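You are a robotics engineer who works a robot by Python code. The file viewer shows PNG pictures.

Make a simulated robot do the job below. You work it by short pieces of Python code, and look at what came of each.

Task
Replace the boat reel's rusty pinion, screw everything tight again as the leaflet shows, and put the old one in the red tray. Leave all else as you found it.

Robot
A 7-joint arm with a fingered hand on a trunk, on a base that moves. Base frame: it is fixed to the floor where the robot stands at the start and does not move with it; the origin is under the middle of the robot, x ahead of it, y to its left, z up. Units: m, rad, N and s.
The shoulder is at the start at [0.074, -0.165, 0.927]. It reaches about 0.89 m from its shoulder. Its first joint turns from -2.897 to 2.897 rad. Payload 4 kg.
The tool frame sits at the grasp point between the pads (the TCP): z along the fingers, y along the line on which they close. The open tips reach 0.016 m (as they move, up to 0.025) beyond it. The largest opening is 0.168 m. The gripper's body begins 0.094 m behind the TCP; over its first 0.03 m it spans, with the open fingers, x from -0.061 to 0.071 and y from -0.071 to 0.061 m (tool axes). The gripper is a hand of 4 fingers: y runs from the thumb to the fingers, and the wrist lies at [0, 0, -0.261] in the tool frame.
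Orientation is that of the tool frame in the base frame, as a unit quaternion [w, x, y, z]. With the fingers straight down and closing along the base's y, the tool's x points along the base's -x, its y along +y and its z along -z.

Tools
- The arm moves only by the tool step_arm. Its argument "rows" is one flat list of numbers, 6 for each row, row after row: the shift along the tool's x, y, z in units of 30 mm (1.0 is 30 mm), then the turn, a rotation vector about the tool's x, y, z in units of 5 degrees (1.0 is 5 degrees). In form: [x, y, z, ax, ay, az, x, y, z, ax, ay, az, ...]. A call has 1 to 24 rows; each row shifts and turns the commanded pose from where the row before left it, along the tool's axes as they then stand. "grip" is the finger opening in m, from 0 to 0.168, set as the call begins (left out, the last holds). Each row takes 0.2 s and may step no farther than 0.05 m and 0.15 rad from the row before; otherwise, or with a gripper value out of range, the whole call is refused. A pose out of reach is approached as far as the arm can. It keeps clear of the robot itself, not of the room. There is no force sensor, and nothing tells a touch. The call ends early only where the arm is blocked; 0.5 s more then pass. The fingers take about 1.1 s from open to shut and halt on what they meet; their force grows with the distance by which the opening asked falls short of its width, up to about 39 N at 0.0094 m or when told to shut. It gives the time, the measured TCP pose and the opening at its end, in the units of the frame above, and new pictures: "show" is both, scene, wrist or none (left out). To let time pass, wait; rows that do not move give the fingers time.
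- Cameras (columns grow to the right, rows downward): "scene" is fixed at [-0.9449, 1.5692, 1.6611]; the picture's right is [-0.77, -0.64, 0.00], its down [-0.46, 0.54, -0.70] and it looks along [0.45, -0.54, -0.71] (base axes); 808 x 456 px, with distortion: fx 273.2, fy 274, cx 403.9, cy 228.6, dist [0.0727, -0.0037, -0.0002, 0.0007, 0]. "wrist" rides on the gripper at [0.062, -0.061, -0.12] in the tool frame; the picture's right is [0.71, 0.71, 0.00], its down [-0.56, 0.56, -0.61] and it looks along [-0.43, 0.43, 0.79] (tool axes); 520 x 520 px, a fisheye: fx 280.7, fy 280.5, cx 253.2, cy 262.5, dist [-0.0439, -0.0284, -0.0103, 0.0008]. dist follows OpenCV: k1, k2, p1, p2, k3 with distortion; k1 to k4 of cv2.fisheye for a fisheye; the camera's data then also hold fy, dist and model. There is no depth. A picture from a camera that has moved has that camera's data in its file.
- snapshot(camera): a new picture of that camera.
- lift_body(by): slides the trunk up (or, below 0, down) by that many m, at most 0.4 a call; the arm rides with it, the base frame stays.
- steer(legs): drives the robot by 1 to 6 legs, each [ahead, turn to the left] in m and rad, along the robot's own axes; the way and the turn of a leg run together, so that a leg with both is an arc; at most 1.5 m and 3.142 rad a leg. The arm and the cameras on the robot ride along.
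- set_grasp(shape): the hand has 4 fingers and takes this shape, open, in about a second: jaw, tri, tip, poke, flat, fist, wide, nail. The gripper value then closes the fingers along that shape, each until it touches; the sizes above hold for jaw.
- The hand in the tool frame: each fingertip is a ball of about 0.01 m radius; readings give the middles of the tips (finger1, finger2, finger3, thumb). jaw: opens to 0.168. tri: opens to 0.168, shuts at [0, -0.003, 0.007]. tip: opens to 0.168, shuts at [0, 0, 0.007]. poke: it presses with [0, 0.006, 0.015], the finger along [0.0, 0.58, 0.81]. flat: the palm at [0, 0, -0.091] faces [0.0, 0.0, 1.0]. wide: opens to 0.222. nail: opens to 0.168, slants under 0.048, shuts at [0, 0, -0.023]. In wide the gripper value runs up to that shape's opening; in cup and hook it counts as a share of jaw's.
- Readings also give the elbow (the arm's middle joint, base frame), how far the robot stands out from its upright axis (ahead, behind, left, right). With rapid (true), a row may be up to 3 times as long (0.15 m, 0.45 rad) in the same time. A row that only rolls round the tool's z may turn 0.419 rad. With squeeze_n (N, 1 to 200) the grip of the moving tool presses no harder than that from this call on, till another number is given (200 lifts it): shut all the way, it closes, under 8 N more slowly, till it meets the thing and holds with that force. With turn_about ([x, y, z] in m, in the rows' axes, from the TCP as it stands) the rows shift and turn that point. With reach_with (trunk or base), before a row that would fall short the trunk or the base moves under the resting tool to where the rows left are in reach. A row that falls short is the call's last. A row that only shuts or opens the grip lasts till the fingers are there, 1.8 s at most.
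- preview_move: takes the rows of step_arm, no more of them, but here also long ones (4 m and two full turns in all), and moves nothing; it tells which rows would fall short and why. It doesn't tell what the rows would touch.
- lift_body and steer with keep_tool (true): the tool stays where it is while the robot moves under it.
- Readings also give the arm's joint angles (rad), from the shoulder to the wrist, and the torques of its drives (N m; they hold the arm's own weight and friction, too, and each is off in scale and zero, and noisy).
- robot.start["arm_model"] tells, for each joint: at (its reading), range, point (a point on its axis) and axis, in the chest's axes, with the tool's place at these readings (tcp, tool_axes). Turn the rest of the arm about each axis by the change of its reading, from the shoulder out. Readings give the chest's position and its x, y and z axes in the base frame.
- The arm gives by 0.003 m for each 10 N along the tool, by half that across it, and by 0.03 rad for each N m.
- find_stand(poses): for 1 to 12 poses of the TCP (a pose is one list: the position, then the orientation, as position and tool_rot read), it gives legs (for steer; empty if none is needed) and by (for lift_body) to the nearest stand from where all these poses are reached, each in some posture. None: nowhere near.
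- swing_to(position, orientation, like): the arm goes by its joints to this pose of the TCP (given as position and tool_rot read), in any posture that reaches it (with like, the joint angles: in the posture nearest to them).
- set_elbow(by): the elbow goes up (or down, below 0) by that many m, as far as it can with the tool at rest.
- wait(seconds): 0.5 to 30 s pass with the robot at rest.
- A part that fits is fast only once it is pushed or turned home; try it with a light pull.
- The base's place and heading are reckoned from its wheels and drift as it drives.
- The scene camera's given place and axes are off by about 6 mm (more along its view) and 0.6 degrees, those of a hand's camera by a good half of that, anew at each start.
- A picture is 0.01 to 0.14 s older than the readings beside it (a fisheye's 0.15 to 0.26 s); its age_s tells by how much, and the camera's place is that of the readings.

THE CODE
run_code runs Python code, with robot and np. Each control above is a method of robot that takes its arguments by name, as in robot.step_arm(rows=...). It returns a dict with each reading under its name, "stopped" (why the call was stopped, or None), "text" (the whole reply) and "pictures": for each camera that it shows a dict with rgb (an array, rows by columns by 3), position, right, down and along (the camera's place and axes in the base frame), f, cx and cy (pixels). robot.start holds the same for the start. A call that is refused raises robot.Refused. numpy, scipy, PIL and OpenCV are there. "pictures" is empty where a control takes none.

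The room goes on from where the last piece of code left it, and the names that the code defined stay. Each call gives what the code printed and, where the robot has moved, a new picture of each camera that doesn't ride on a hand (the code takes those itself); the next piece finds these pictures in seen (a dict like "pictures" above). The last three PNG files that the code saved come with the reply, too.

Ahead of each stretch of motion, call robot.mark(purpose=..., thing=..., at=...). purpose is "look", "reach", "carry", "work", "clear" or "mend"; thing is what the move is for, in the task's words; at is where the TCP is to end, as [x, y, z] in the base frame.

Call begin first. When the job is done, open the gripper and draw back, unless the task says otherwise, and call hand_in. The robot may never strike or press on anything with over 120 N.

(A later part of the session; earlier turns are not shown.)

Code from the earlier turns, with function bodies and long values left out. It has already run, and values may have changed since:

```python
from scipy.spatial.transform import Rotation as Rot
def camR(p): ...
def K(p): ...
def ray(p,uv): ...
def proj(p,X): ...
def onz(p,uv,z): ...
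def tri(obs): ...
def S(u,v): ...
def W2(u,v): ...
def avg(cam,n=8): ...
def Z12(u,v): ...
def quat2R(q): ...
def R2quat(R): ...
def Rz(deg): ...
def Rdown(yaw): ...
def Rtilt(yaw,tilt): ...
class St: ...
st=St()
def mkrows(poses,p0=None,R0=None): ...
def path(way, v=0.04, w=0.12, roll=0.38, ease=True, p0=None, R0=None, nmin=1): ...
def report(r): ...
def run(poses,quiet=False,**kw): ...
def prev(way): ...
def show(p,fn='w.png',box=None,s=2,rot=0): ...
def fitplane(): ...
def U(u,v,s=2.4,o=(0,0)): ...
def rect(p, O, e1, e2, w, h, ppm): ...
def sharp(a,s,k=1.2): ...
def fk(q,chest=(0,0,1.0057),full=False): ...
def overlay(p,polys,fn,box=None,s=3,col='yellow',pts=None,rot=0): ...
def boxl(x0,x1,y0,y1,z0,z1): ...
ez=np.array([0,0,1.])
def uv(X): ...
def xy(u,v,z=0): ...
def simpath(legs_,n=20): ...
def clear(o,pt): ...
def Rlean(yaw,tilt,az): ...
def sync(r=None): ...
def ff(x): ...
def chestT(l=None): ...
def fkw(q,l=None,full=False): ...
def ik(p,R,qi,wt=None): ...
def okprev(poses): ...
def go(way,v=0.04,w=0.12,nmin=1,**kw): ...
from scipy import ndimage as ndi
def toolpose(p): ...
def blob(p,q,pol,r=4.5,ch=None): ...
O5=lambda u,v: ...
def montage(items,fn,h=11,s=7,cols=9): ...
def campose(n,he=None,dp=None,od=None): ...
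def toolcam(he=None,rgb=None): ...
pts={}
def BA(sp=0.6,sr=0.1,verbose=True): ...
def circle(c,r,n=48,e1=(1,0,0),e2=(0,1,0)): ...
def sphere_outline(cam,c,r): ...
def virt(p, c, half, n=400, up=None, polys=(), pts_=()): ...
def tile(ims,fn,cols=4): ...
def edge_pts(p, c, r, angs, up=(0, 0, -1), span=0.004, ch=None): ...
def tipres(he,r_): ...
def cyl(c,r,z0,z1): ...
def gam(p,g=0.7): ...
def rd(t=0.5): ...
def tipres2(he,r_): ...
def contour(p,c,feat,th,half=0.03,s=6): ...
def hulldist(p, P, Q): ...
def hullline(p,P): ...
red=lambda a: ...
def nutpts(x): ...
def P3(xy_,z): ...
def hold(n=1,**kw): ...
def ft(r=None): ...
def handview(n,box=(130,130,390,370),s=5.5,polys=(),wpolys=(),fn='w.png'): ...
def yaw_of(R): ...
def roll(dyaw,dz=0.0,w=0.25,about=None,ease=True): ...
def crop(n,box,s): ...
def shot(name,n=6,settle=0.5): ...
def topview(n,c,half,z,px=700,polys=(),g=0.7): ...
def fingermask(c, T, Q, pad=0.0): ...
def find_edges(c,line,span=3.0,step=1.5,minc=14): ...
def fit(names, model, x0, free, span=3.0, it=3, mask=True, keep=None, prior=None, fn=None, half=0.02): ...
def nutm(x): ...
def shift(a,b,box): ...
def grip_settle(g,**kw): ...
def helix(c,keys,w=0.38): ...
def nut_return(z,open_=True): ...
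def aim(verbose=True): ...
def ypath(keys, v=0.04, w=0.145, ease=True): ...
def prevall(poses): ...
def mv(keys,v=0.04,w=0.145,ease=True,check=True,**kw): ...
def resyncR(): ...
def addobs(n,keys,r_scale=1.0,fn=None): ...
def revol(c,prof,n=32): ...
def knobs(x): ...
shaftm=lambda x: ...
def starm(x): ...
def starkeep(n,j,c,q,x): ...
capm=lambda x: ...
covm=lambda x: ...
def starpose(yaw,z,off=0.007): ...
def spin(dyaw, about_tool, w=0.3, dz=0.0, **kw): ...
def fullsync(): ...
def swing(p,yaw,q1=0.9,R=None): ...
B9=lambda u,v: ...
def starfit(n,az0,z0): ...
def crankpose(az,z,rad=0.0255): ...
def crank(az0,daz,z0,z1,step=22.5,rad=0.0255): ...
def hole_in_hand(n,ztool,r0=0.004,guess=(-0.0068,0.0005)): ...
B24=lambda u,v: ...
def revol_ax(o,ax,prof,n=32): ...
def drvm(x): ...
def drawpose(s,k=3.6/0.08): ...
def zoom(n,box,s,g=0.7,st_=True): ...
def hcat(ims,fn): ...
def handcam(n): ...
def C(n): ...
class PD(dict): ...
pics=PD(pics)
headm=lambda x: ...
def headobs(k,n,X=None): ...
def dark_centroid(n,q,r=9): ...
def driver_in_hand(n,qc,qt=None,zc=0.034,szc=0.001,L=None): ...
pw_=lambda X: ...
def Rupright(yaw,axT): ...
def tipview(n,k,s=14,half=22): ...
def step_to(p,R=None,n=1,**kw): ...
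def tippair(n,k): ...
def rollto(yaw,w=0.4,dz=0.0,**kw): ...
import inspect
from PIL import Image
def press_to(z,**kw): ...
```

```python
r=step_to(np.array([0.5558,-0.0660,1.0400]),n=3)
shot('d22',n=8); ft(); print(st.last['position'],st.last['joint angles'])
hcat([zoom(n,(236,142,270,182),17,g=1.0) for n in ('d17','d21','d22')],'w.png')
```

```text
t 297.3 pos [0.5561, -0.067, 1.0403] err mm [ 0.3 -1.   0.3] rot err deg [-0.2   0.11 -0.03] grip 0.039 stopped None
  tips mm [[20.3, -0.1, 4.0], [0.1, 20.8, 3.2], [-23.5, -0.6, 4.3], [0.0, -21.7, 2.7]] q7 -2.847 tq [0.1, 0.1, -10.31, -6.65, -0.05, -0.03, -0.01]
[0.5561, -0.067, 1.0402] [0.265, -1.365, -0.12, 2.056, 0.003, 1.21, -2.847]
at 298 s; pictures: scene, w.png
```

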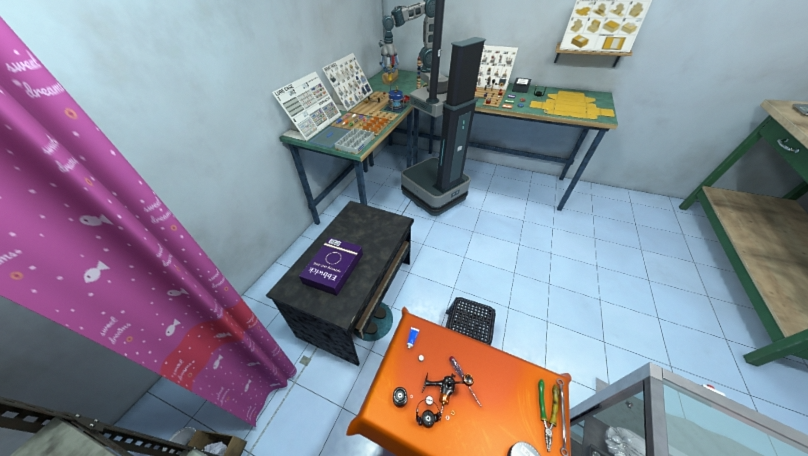

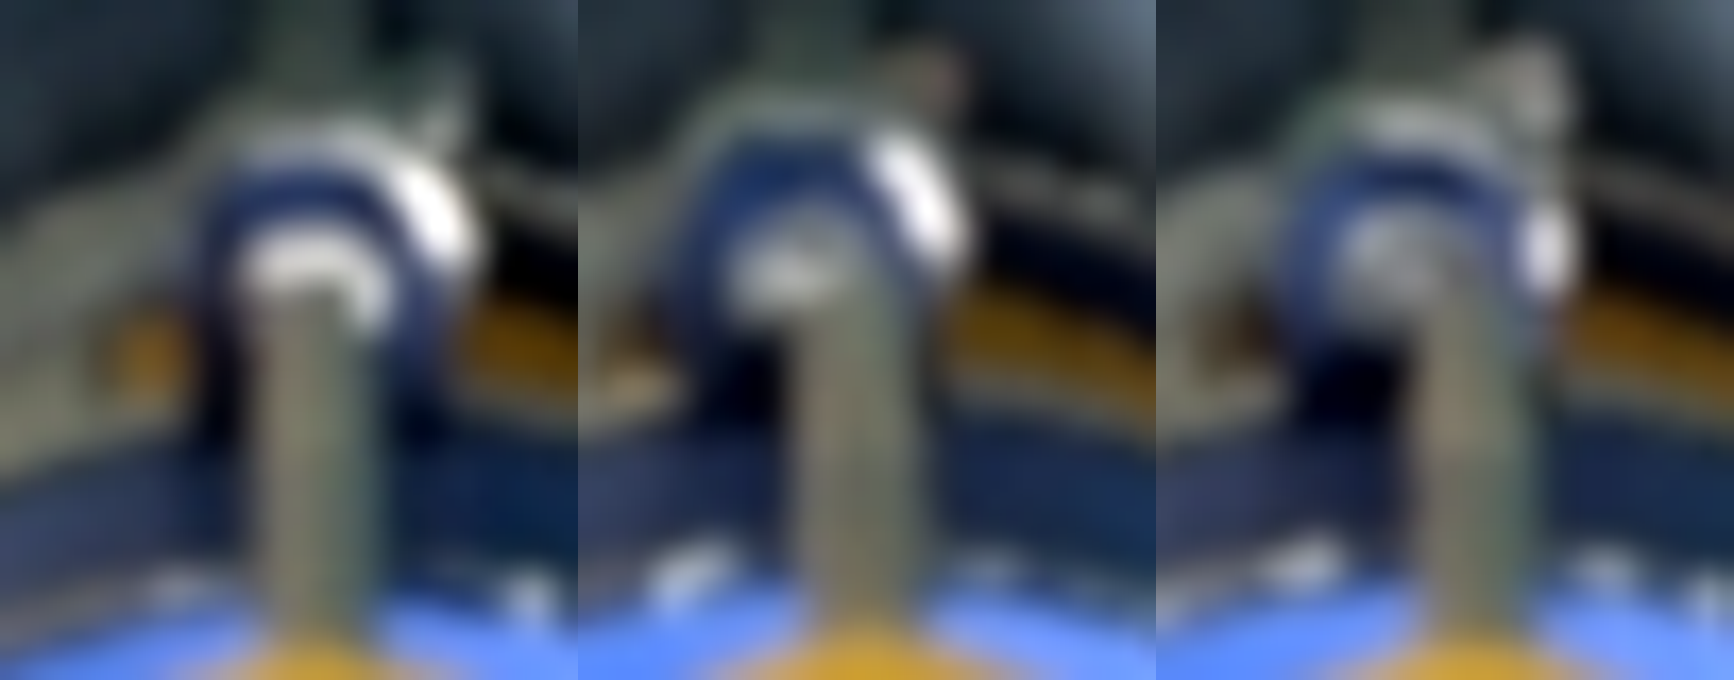

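```python
r=hold(grip=0.0,squeeze_n=25,quiet=True); ft(r)
r=step_to(np.array([0.5557,-0.0640,1.0455]),n=2,quiet=True)
r=rollto(-145,w=0.4)
shot('d23',n=8); ft(); print(st.last['position'],st.last['joint angles'])
print(proj(C('d23'),pts['sB']))
hcat([zoom(n,(236,142,270,182),17,g=1.0) for n in ('d16','d23')]+[zoom('d23',(200,120,310,330),3.3)],'w.png')
```

```text
tips mm [[18.9, 0.3, 4.0], [0.0, 20.1, 2.8], [-21.1, 0.7, 4.0], [0.0, -21.7, 2.7]] q7 -2.847 tq [0.06, -0.05, -10.6, -6.34, -0.04, -0.01, -0.01]
t 302.3 pos [0.5566, -0.0629, 1.0447] err mm [ 0.9  1.1 -0.8] rot err deg [-0.22 -0.07  0.28] grip 0.0367 stopped None
  tips mm [[18.9, 0.3, 4.0], [0.0, 20.1, 2.8], [-21.1, 0.7, 4.0], [0.0, -21.7, 2.7]] q7 1.817 tq [0.08, -0.11, -8.19, -6.59, 0.01, -0.05, 0.0]
[0.5564, -0.063, 1.0449] [0.054, -1.119, -0.246, 2.157, 0.01, 1.232, 1.817]
[253.246  157.0849]
at 303 s; pictures: scene, w.png
```

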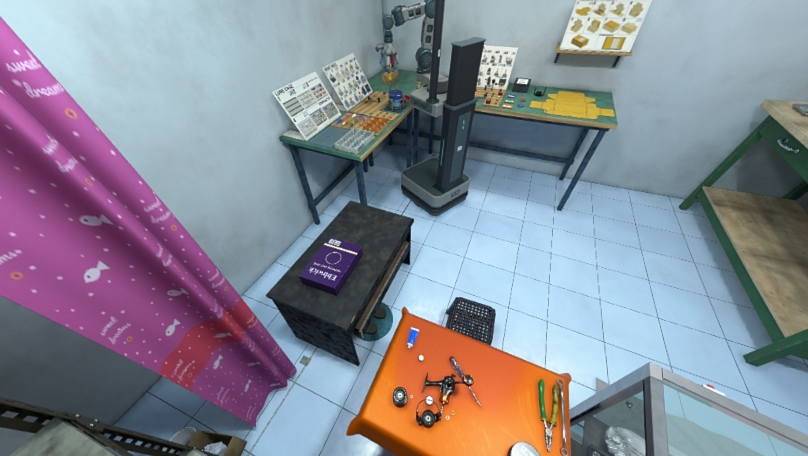

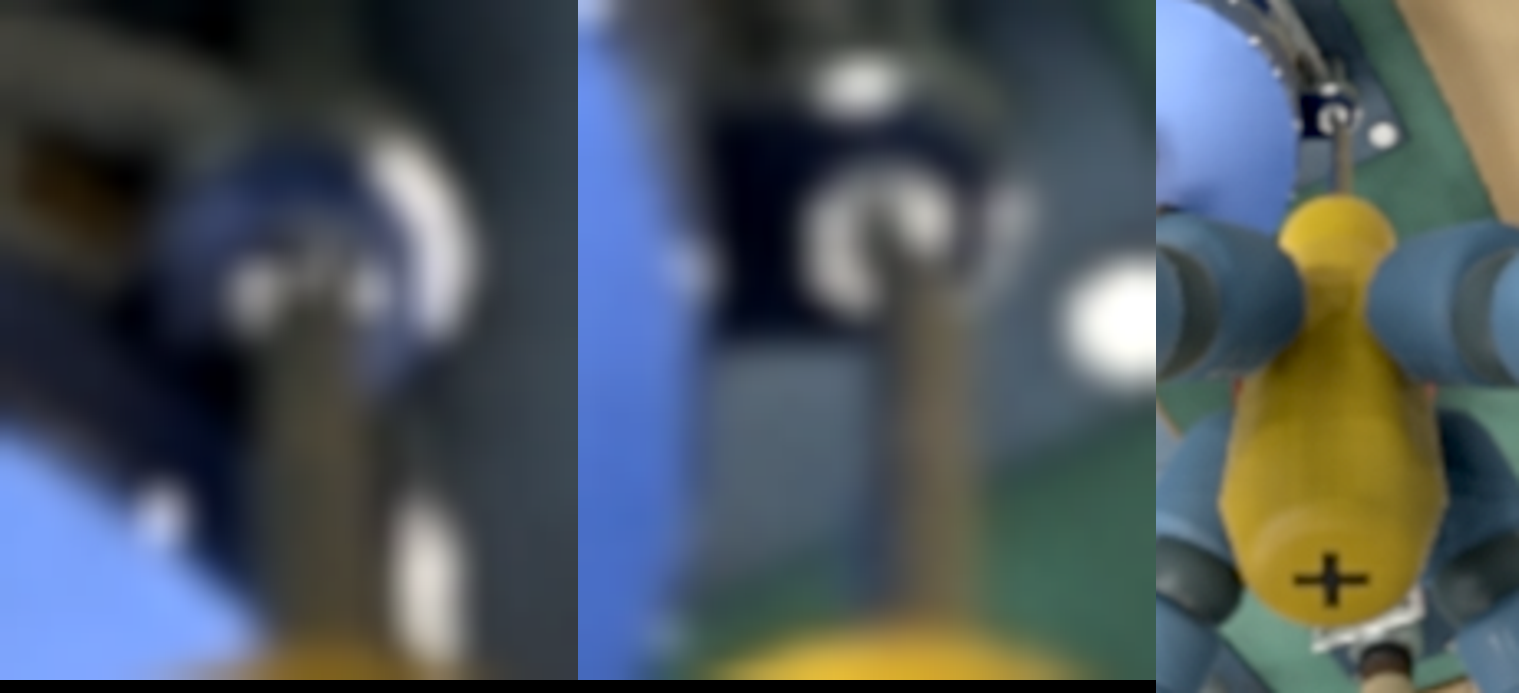

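```python
aim()
r=step_to(np.array([0.5545,-0.0637,1.0425]),n=3)
shot('d24',n=8); print(st.last['position'],proj(C('d24'),pts['sB']))
hcat([zoom(n,(236,142,270,182),17,g=1.0) for n in ('d23','d24')],'w.png')
```

```text
aim-tracked mm [-0.2 -0.3  0.4]
t 303.9 pos [0.5541, -0.0644, 1.043] err mm [-0.4 -0.7  0.5] rot err deg [-0.11 -0.03 -0.09] grip 0.0367 stopped None
[0.5541, -0.0644, 1.043] [255.3867 156.3211]
at 304 s; pictures: scene, w.png
```

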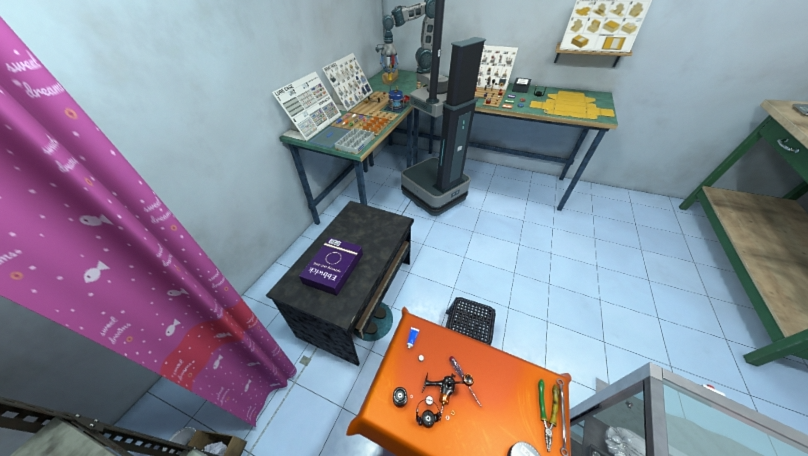

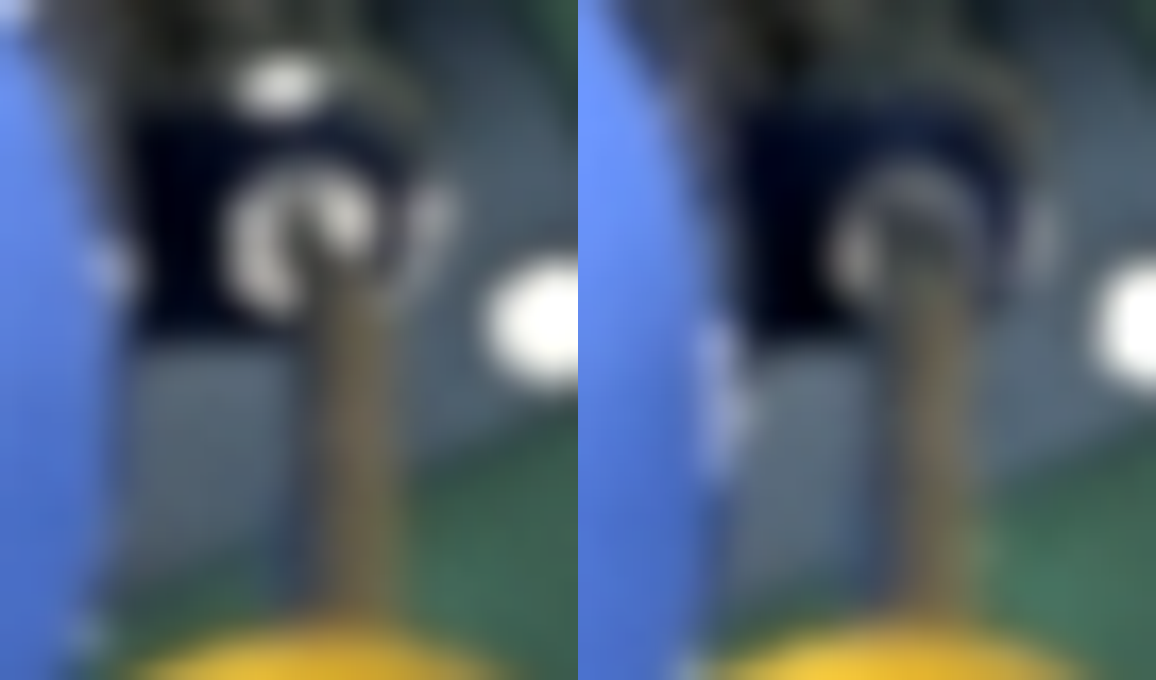

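```python
r=step_to(np.array([0.5540,-0.0637,1.0345]),n=4)
shot('d25',n=8); ft(); print(st.last['position'],proj(C('d25'),pts['sB']))
hcat([zoom(n,(236,142,270,182),17,g=1.0) for n in ('d24','d25')]+[zoom('d25',(200,120,310,330),3.3)],'w.png')
print(shift('d24','d25',(235,280,275,312)),shift('d24','d25',(240,172,270,195)))
```

```text
t 305.8 pos [0.5541, -0.0636, 1.0363] err mm [0.1 0.1 1.8] rot err deg [-0.11 -0.03 -0.09] grip 0.0365 stopped None
  tips mm [[18.9, 0.3, 4.0], [0.0, 20.1, 2.8], [-21.1, 0.7, 4.0], [-0.8, -21.0, 2.8]] q7 1.831 tq [-0.13, 0.15, -6.0, -4.92, -0.04, -0.06, -0.01]
[0.5542, -0.0635, 1.0363] [255.3638 159.3266]
[0.11 0.24] [0.01 0.15]
at 306 s; pictures: scene, w.png
```

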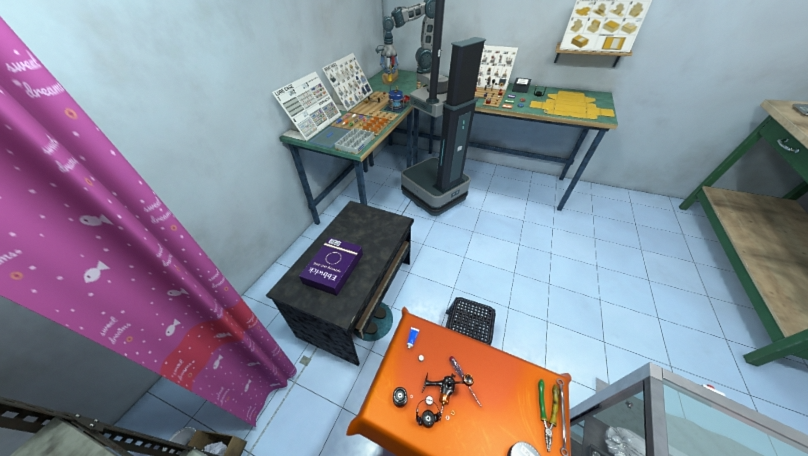

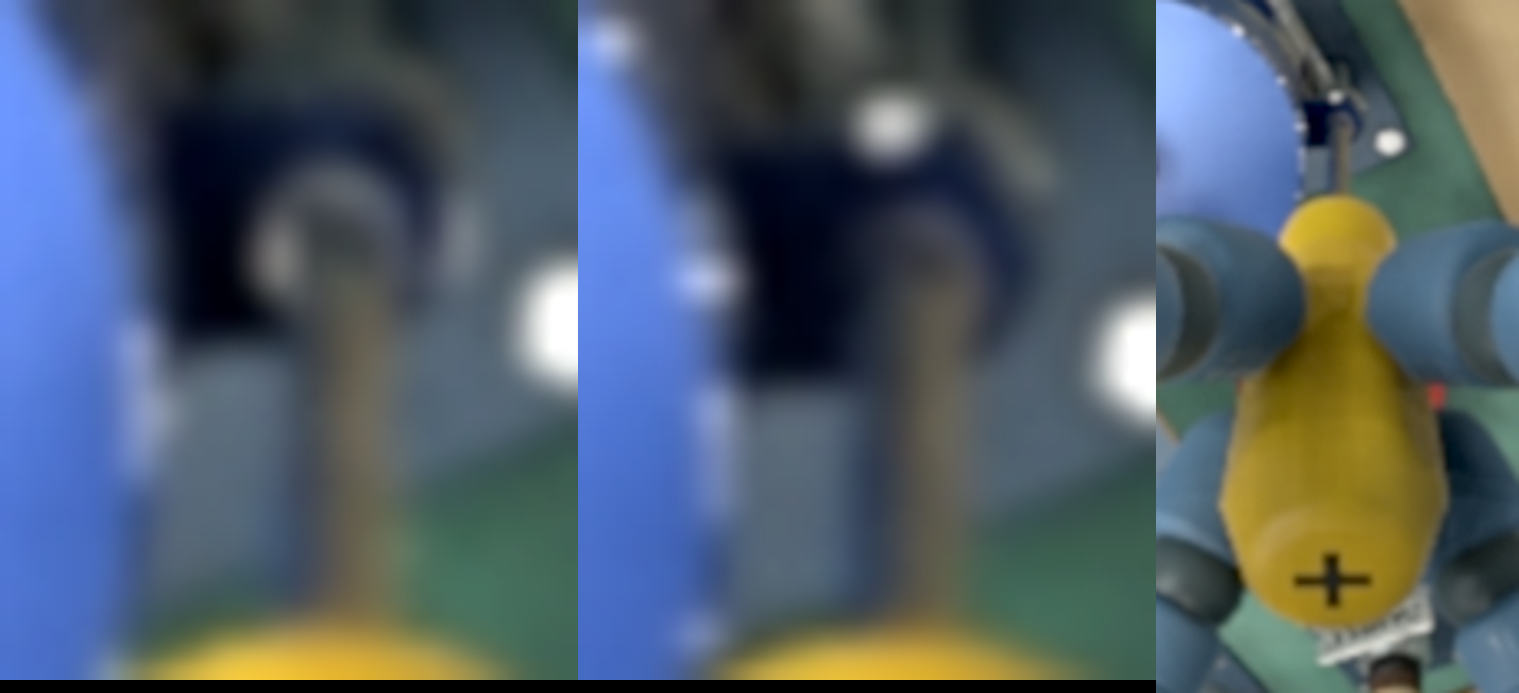

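```python
robot.mark(purpose='work',thing='back cover screw',at=[0.5557,-0.0635,1.0345])
S_=pts['sB']
a=st.R.T@(P3(S_[:2],st.p[2])-st.p); print(a)
r=spin(270,a,w=0.36); report(r); ft(r)
shot('d26',n=4)
r=hold(grip=0.045,quiet=True); ft(r); print(r['grip_width'],r['position'])
shot('d27',n=6); ft(); print(st.last['grip_width'],st.last['position'])
hcat([zoom(n,(190,120,320,330),3.6) for n in ('d26','d27')],'w.png')
```

```text
[0.0014 0.0008 0.    ]
t 309.6 pos [0.5561, -0.0613, 1.0354] err mm [0.6 0.6 0.9] rot err deg [-0.    0.    0.23] grip 0.0365 stopped None
  tips mm [[20.5, -0.1, 3.8], [0.0, 20.1, 2.8], [-21.1, 0.7, 4.0], [-0.8, -21.0, 2.8]] q7 -2.84 tq [0.64, 0.75, -7.97, -5.1, -0.13, -0.16, -0.04]
  tips mm [[29.5, -0.1, 6.6], [-0.6, 30.4, 6.7], [-29.8, 0.2, 5.2], [-0.2, -30.5, 6.7]] q7 -2.84 tq [0.07, 0.06, -10.67, -6.51, -0.01, -0.05, 0.01]
0.0441 [0.5557, -0.0622, 1.034]
  tips mm [[32.3, -0.2, 6.1], [-0.1, 31.2, 7.1], [-31.5, 0.2, 5.5], [-0.1, -32.0, 5.6]] q7 -2.838 tq [0.26, 0.09, -10.53, -6.39, -0.03, -0.08, -0.04]
0.0461 [0.5557, -0.0622, 1.034]
at 312 s; pictures: scene, w.png
```

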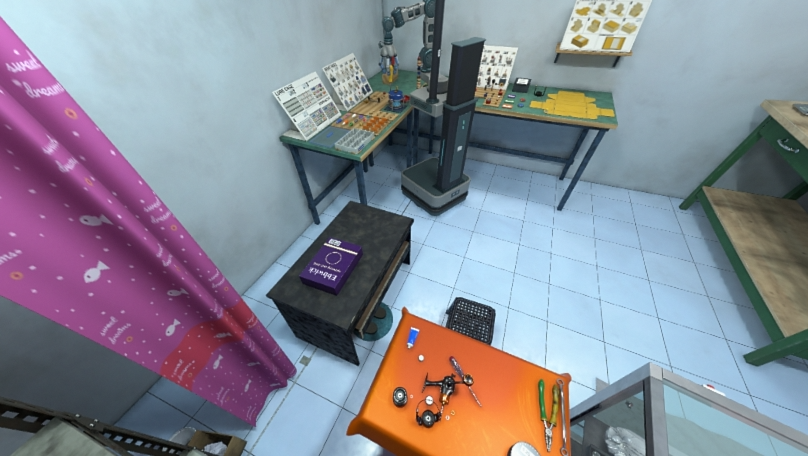

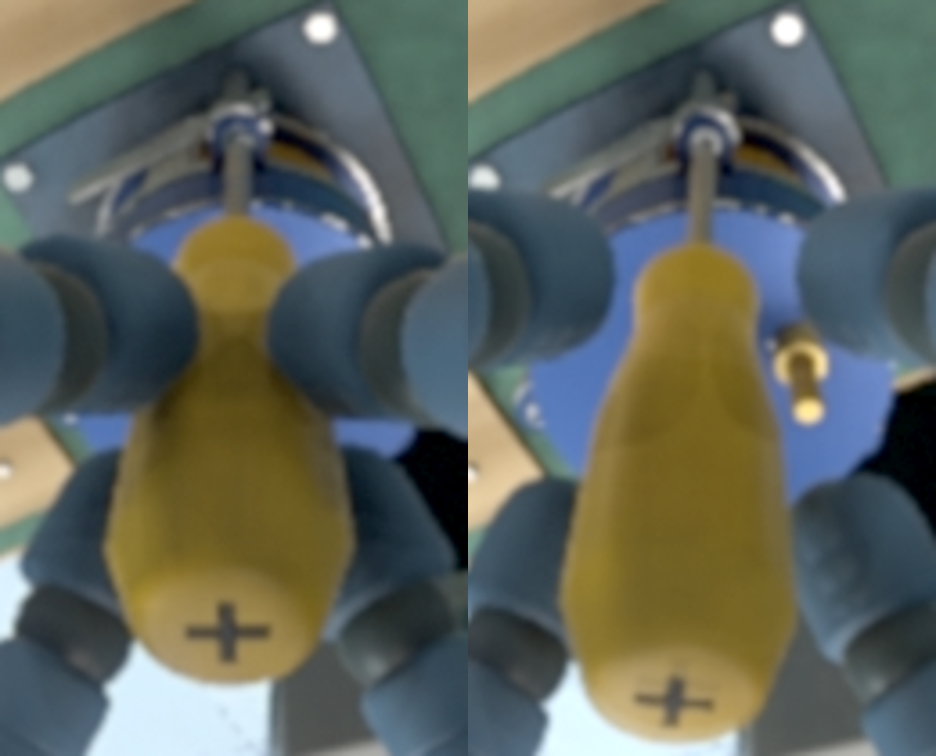

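```python
hc=C('@d26')
def onaxis(hc,q,top,ax):
    d=ray(hc,q); o=hc['position']; A=np.array([d,-ax]).T; s=np.linalg.lstsq(A,top-o,rcond=None)[0]; P=o+d*s[0]; return s[1],np.linalg.norm(P-(top+ax*s[1]))
top,ax,L=driver_in_hand('d26',(253,296),zc=0.038,L=0.189)
rgb=pics['d26']['rgb'].astype(float); yl=(rgb[...,0]+rgb[...,1])/2-rgb[...,2]
for y in range(236,308,4):
    row=yl[y,205:305]; th=0.5*np.percentile(row[35:65],50); xs=np.where(row>th)[0]+205
    a=onaxis(hc,(xs[0]-.5,y),top,ax); b=onaxis(hc,(xs[-1]+.5,y),top,ax); print(y,xs[0],xs[-1],'below top',round(-(a[0]+b[0])/2*1000,1),'r',round((a[1]+b[1])/2*1000,1))
top,ax,L=driver_in_hand('d27',(247,314),zc=0.040,L=0.189)
```

```text
d26 top [ 0.0007 -0.0013  0.038 ] lean [ 0.0161 -0.0038] L 0.189 tip [-0.0024 -0.0005 -0.151 ] at grip [-0.     -0.0011 -0.006 ] rms 0.34
236 228 275 below top 41.9 r 12.9
240 227 277 below top 37.8 r 13.4
244 205 277 below top 30.7 r 18.5
248 205 277 below top 27.5 r 18.2
252 205 279 below top 24.2 r 18.3
256 205 281 below top 21.1 r 18.5
260 221 284 below top 20.2 r 15.3
264 221 285 below top 17.2 r 15.2
268 220 286 below top 14.3 r 15.4
272 219 286 below top 11.5 r 15.4
276 220 285 below top 9.1 r 14.7
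280 221 283 below top 6.8 r 13.8
284 223 281 below top 4.6 r 12.8
288 224 280 below top 2.3 r 12.2
292 225 279 below top 0.1 r 11.6
296 226 279 below top -2.1 r 11.2
300 231 276 below top -4.0 r 9.4
304 237 272 below top -5.8 r 7.3
d27 top [0.0094 0.0036 0.04  ] lean [0.0619 0.0208] L 0.189 tip [-0.0023 -0.0004 -0.1486] at grip [ 0.0065  0.0026 -0.006 ] rms 0.43
at 312 s; pictures: none, as the robot has not moved
```

```python
def find_cross(n,box=(215,215,300,330)):
    rgb=pics[n]['rgb'].astype(np.float32); yl=(rgb[...,0]+rgb[...,1])/2-rgb[...,2]
    m=(yl>0.45*np.percentile(yl[box[1]:box[3],box[0]:box[2]],80)).astype(np.uint8)
    lab,k=ndi.label(m); sub=lab[box[1]:box[3],box[0]:box[2]]; j=np.bincount(sub[sub>0]).argmax(); M=lab==j
    H=ndi.binary_fill_holes(M)&~M; l2,k2=ndi.label(H)
    if k2==0: return None
    j=np.argmax(ndi.sum(H,l2,range(1,k2+1)))+1; y,x=ndi.center_of_mass(l2==j); q=dark_centroid(n,(x,y),r=8)
    return dark_centroid(n,q,r=8)
def top_height(n,k,verbose=True):
    c=C(n); q=find_cross(n); f=np.array(pics[n]['last']['fingertips']); g=c['tcp']+c['Rt']@np.array([(f[0,0]+f[2,0])/2,(f[1,1]+f[3,1])/2,f[:,2].mean()])
    t=np.array(pts[k]); ax=(g-t)/np.linalg.norm(g-t); s,e=onaxis(c,q,t,ax)
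    # the cross mark's angle on the top
    zt=(t+ax*s)[2]; P=onz(c,q,zt); an=np.radians(np.arange(0,360,3)); G=pics[n]['rgb'][...,0].astype(float); v=0
    for rr in(0.003,0.004,0.005):
        u=proj(c,P+rr*np.c_[np.cos(an),np.sin(an),0*an]); v=v-ndi.map_coordinates(G,[u[:,1],u[:,0]],order=1)
    a=np.degrees(np.angle((v*np.exp(4j*an)).sum()))/4
    if verbose: print(n,'top z',round(zt,4),'miss',round(e*1000,1),'lean',np.round(ax[:2],3),'cross az',round(a,1),'in hand',round((a-yaw_of(c['Rt'])+45)%90-45,1),'px',np.round(q,1))
    return zt,a
for n in('d13','d16','d17','d18','d25','d26'): top_height(n,'sB')
def centred(c,z,yaw,w=0.4):
    # first rows bring the hand over c at height z, the rest only roll
    aim(False); d=P3(c,z)-st.p; n=int(np.ceil(np.linalg.norm(d)/0.013)) if np.linalg.norm(d)>0.0004 else 0
    sg=np.sign(yaw-st.yaw); y1=st.yaw+sg*min(abs(yaw-st.yaw),8*n)
    out=[(st.p+d*k/n,Rdown(st.yaw+(y1-st.yaw)*k/n)) for k in range(1,n+1)]
    m=int(np.ceil(abs(np.radians(yaw-y1))/w+0.45))
    if abs(yaw-y1)>1e-6:
        wts=np.ones(m); wts[-1]=0.55; ss=np.cumsum(wts)/wts.sum(); out+=[(P3(c,z),Rdown(y1+(yaw-y1)*s)) for s in ss]
    return out
ZG=1.0595
ps_=centred(S_[:2],ZG,-190); print(len(ps_),okprev(ps_))
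robot.mark(purpose='work',thing='back cover screw',at=[0.5557,-0.0635,ZG])
r=run(ps_); st.yaw=-190; ft(r)
r=hold(grip=0.0,squeeze_n=25,quiet=True); ft(r); print(r['grip_width'])
shot('d28',n=4); ft(); top_height('d28','sB')
hcat([zoom(n,(190,120,320,330),3.6) for n in ('d27','d28')],'w.png')
```

```text
d13 top z 1.0746 miss 1.3 lean [-0.004  0.006] cross az 38.1 in hand -42.0 px [255.7 295.4]
d16 top z 1.0742 miss 1.6 lean [-0.012  0.008] cross az 37.4 in hand -42.7 px [255.7 296.5]
d17 top z 1.074 miss 1.3 lean [-0.005  0.01 ] cross az -7.5 in hand -42.6 px [254.9 296. ]
d18 top z 1.0735 miss 0.8 lean [-0.014  0.003] cross az 36.5 in hand -43.4 px [254.4 295.6]
d25 top z 1.073 miss 0.4 lean [-0.019 -0.003] cross az -8.7 in hand -43.6 px [253.1 295.3]
d26 top z 1.0736 miss 0.3 lean [0.003 0.012] cross az -8.9 in hand -44.1 px [253.1 295. ]
16 True
t 316.0 pos [0.5557, -0.0637, 1.0603] err mm [ 0.  -0.2  0.8] rot err deg [-0.1   0.12 -0.21] grip 0.0463 stopped None
  tips mm [[32.3, -0.2, 6.1], [-0.1, 31.2, 7.1], [-32.3, 0.6, 6.3], [-0.1, -32.0, 5.6]] q7 2.583 tq [-0.13, 0.76, -6.5, -6.62, -0.02, 0.02, -0.1]
  tips mm [[9.9, 0.4, 6.3], [-0.2, 28.4, 6.1], [-29.2, 0.1, 6.3], [0.6, -9.2, 5.9]] q7 2.576 tq [0.0, -0.05, -6.86, -6.55, 0.03, -0.05, -0.04]
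0.0148
  tips mm [[9.9, 0.4, 6.3], [-0.2, 28.4, 6.1], [-29.2, 0.1, 6.3], [0.6, -9.2, 5.9]] q7 2.576 tq [0.01, 0.11, -6.78, -6.94, -0.08, -0.08, -0.01]
d28 top z 1.075 miss 0.1 lean [-0.068 -0.049] cross az 10.1 in hand 19.9 px [255.8 286. ]
at 319 s; pictures: scene, w.png
```

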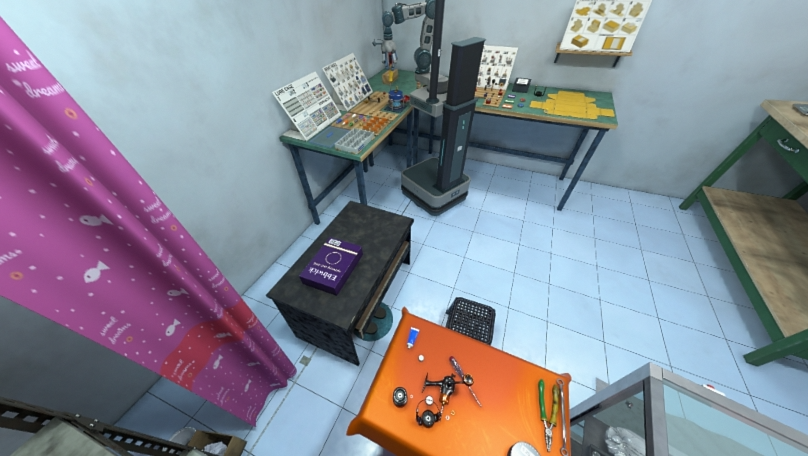

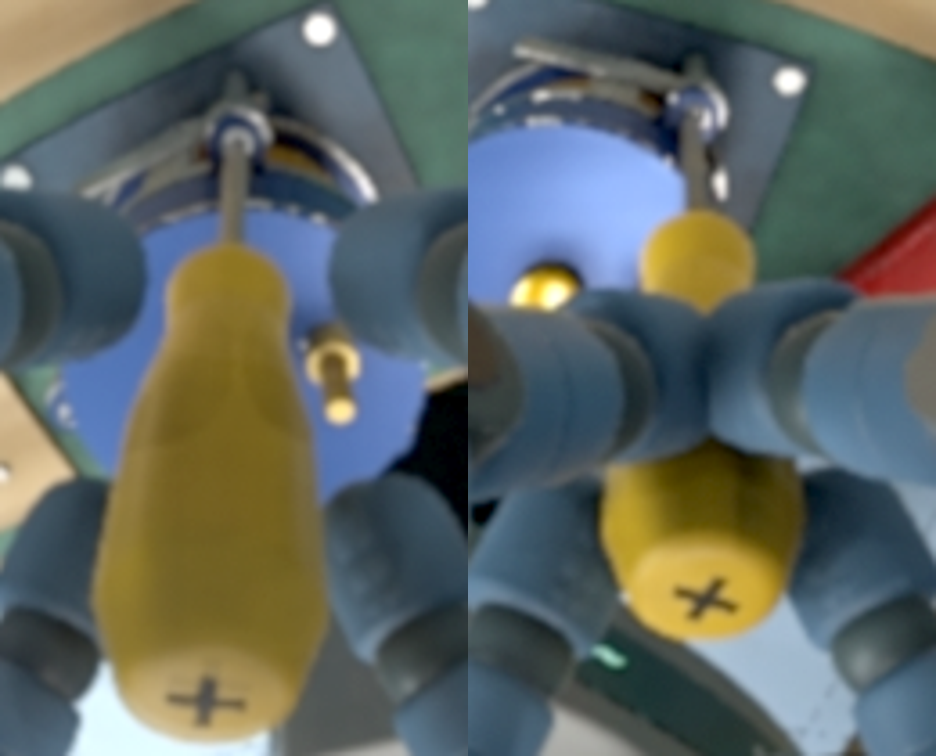

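```python
def Raxis(ax,yaw):
    v=np.cross(ez,ax); s=np.linalg.norm(v)
    return (Rot.from_rotvec(v/s*np.arcsin(s)).as_matrix() if s>1e-9 else np.eye(3))@Rdown(yaw)
def lean_of(n,k,ztop):
    T=onz(C(n),find_cross(n),ztop); ax=T-np.array(pts[k]); return ax/np.linalg.norm(ax)
def coax(k,ax,h,yaw,w=0.4,n=None):
    # first rows put the hand in line with ax through screw k (TCP h along it), the rest only roll
    aim(False); P=np.array(pts[k])+ax*h; d=P-st.p; a0=-st.R[:,2]; ang=np.arccos(np.clip(a0@ax,-1,1))
    if n is None: n=int(np.ceil(max(np.linalg.norm(d)/0.008,ang/0.04))) if (np.linalg.norm(d)>0.0004 or ang>0.002) else 0
    sg=np.sign(yaw-st.yaw); y1=st.yaw+sg*min(abs(yaw-st.yaw),7.5*n); out=[]
    for i in range(1,n+1):
        a=a0+(ax-a0)*i/n; out.append((st.p+d*i/n,Raxis(a/np.linalg.norm(a),st.yaw+(y1-st.yaw)*i/n)))
    if abs(yaw-y1)>1e-6:
        m=int(np.ceil(abs(np.radians(yaw-y1))/w+0.45)); wts=np.ones(m); wts[-1]=0.55; ss=np.cumsum(wts)/wts.sum(); out+=[(P,Raxis(ax,y1+(yaw-y1)*s)) for s in ss]
    return out
def runy(ps_,yaw,**kw):
    if not okprev(ps_): raise RuntimeError('not in reach')
    r=run(ps_,**kw); st.yaw=yaw
    if 'short by' in r['text']: print(r['text'])
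    return r
ZT=1.0745; H=ZG-pts['sB'][2]
ax=lean_of('d28','sB',ZT); print(ax,H)
robot.mark(purpose='mend',thing='screwdriver handle, centred grip',at=list(pts['sB']+ax*H))
r=hold(grip=0.045,quiet=True); ft(r)
ax1=ax*[0.85,0.85,1]; ax1/=np.linalg.norm(ax1)
r=runy(coax('sB',ax1,H,-190),-190)
shot('d29',n=4); ft(); print(lean_of('d29','sB',ZT),-quat2R(st.last['tool_rot'])[:,2],find_cross('d29'))
hcat([zoom(n,(190,120,320,330),3.6) for n in ('d28','d29')],'w.png')
```

```text
[-0.0706 -0.0505  0.9962] 0.1732688085999492
  tips mm [[31.8, 0.5, 7.5], [-0.1, 31.8, 5.6], [-32.9, -0.3, 5.0], [-0.4, -32.3, 5.6]] q7 2.576 tq [-0.04, 0.17, -7.0, -6.57, -0.06, -0.08, 0.01]
t 321.9 pos [0.546, -0.072, 1.0576] err mm [ 0.7 -1.  -1.4] rot err deg [ 0.11 -0.    0.01] grip 0.0465 stopped None
  tips mm [[31.8, 0.5, 7.5], [-0.1, 31.8, 5.6], [-31.8, -0.5, 6.0], [-0.4, -32.3, 5.6]] q7 2.583 tq [-0.13, 0.19, -4.63, -6.69, -0.07, -0.17, 0.0]
Traceback (most recent call last):
  File "code116", line 27, in <module>
    shot('d29',n=4); ft(); print(lean_of('d29','sB',ZT),-quat2R(st.last['tool_rot'])[:,2],find_cross('d29'))
                                 ~~~~~~~^^^^^^^^^^^^^^^
  File "code116", line 5, in lean_of
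    T=onz(C(n),find_cross(n),ztop); ax=T-np.array(pts[k]); return ax/np.linalg.norm(ax)
  File "code2", line 38, in onz
    d=ray(p,uv); o=np.array(p['position'])
  File "code2", line 9, in ray
    uv=np.array(uv,float).reshape(-1,2)
ValueError: cannot reshape array of size 1 into shape (2)
at 322 s; pictures: scene
```

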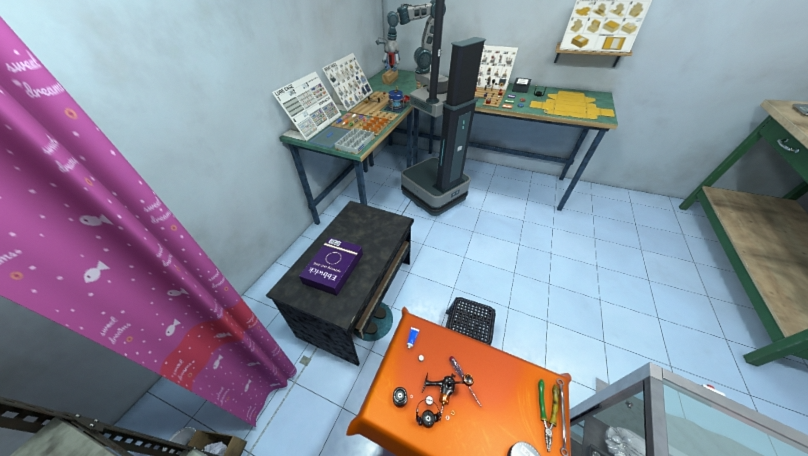

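```python
hcat([zoom(n,(170,120,340,340),3.6) for n in ('d28','d29')],'w.png')
```

```text
at 322 s; pictures: w.png
```

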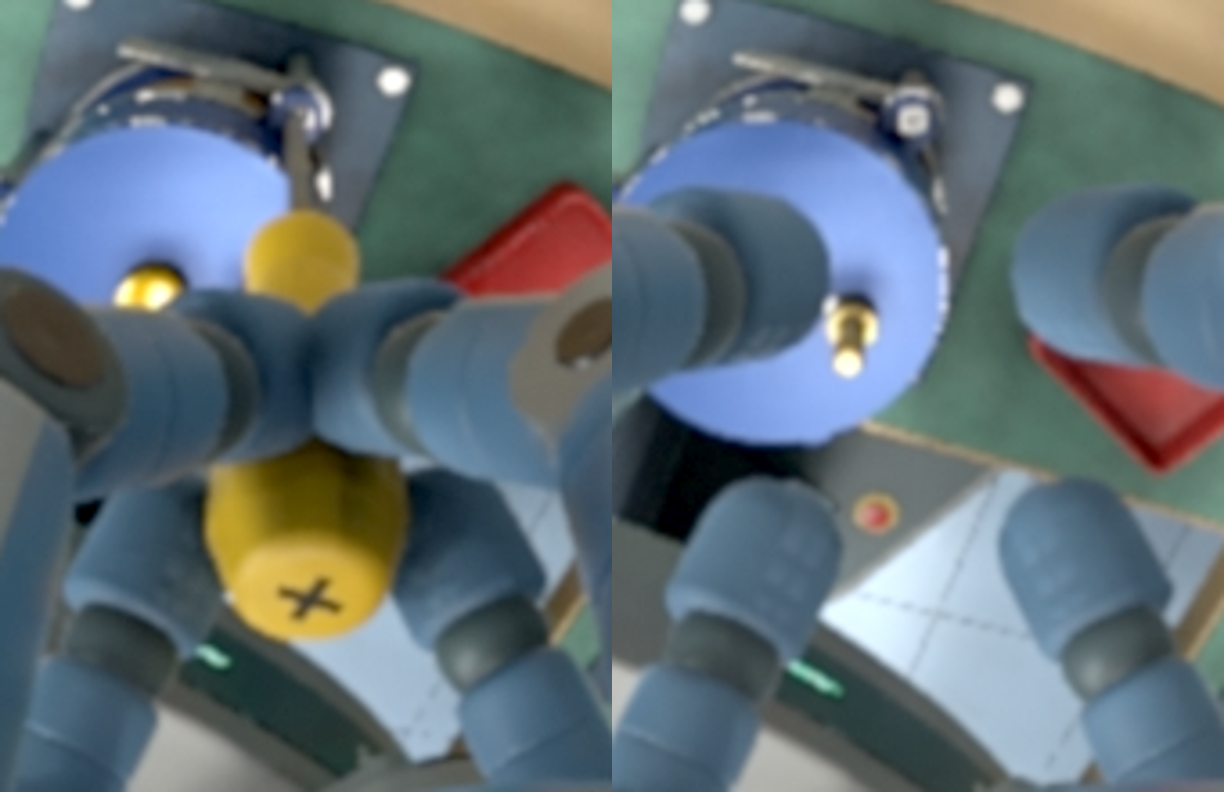

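```python
Image.fromarray(gam(pics['d29'])['rgb']).resize((1300,1300),Image.LANCZOS).save('w.png')
p=avg('scene',8); pics['sc1']=p
Image.fromarray(p['rgb']).crop((320,40,520,240)).resize((1200,1200),Image.LANCZOS).save('s.png')
```

```text
at 322 s; pictures: w.png, s.png
```

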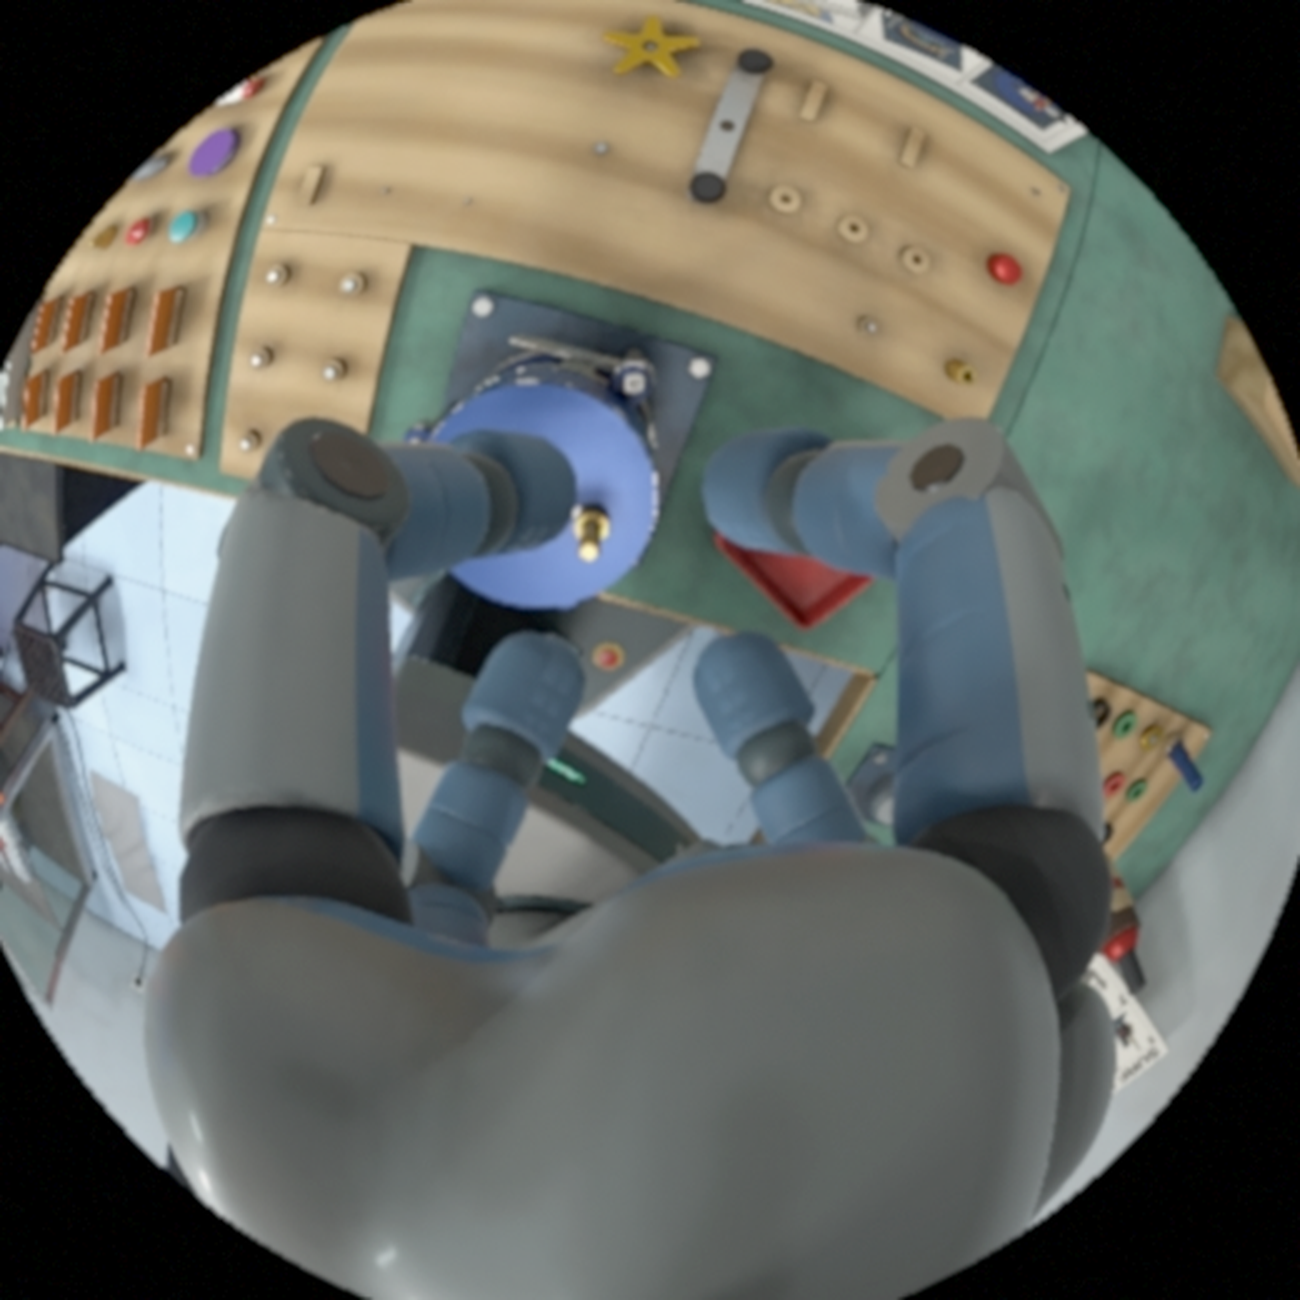

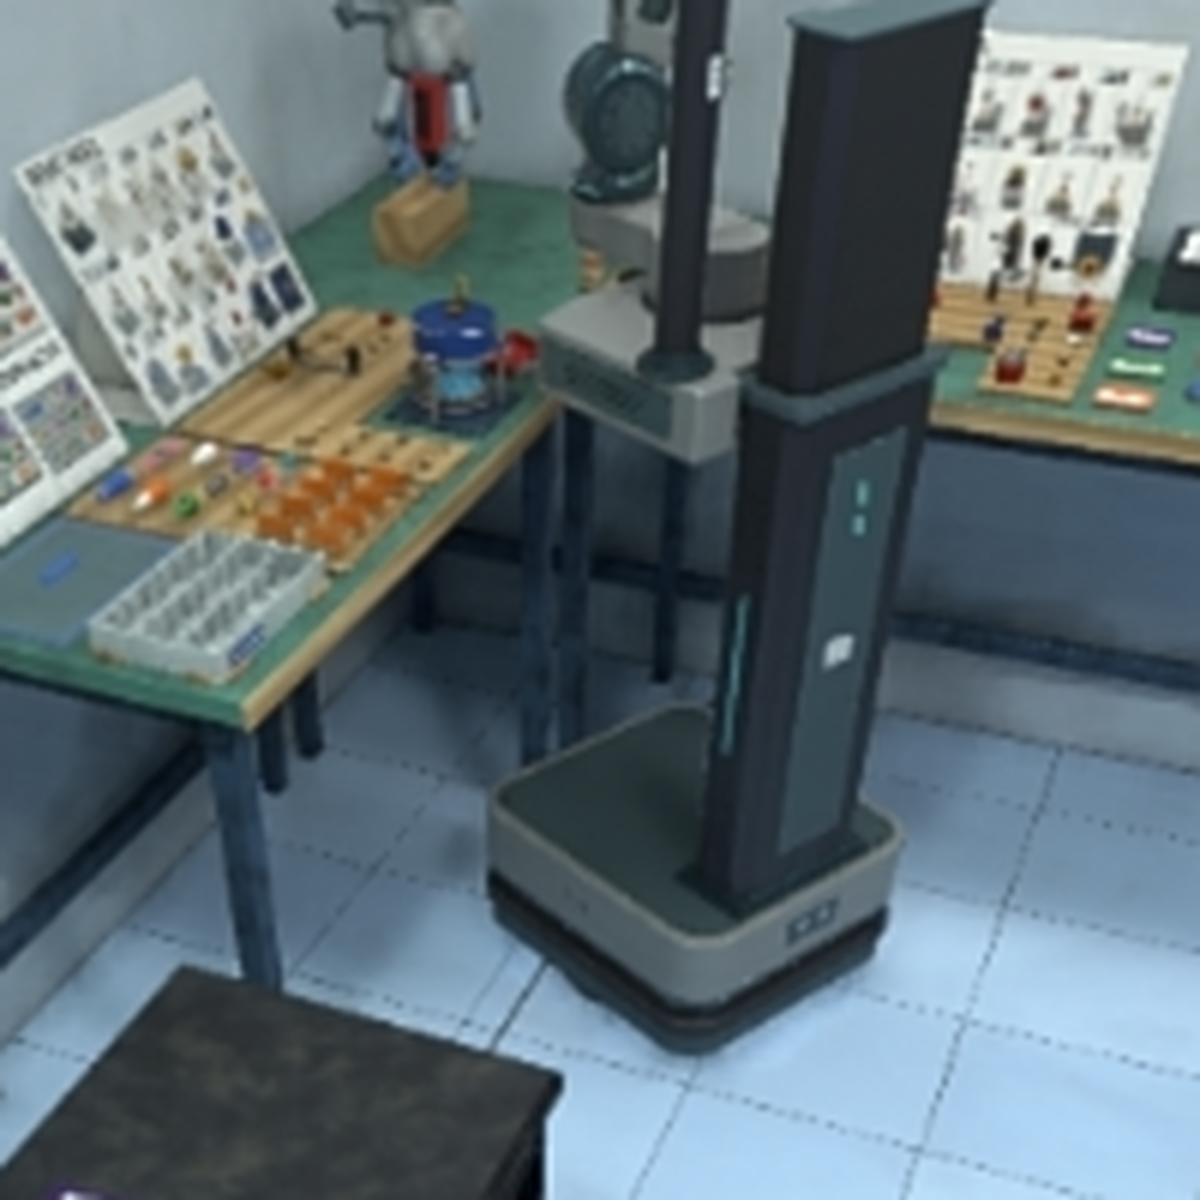

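```python
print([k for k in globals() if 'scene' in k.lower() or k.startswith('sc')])
print([n for n in pics if pics[n]['rgb'].shape[1]>600])
Image.fromarray(pics['sc1']['rgb']).resize((1939,1094),Image.LANCZOS).save('s.png')
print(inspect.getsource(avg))
```

```text
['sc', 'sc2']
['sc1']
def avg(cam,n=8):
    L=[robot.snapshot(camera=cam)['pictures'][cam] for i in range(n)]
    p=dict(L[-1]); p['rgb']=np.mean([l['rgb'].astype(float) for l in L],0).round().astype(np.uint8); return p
at 322 s; pictures: s.png
```

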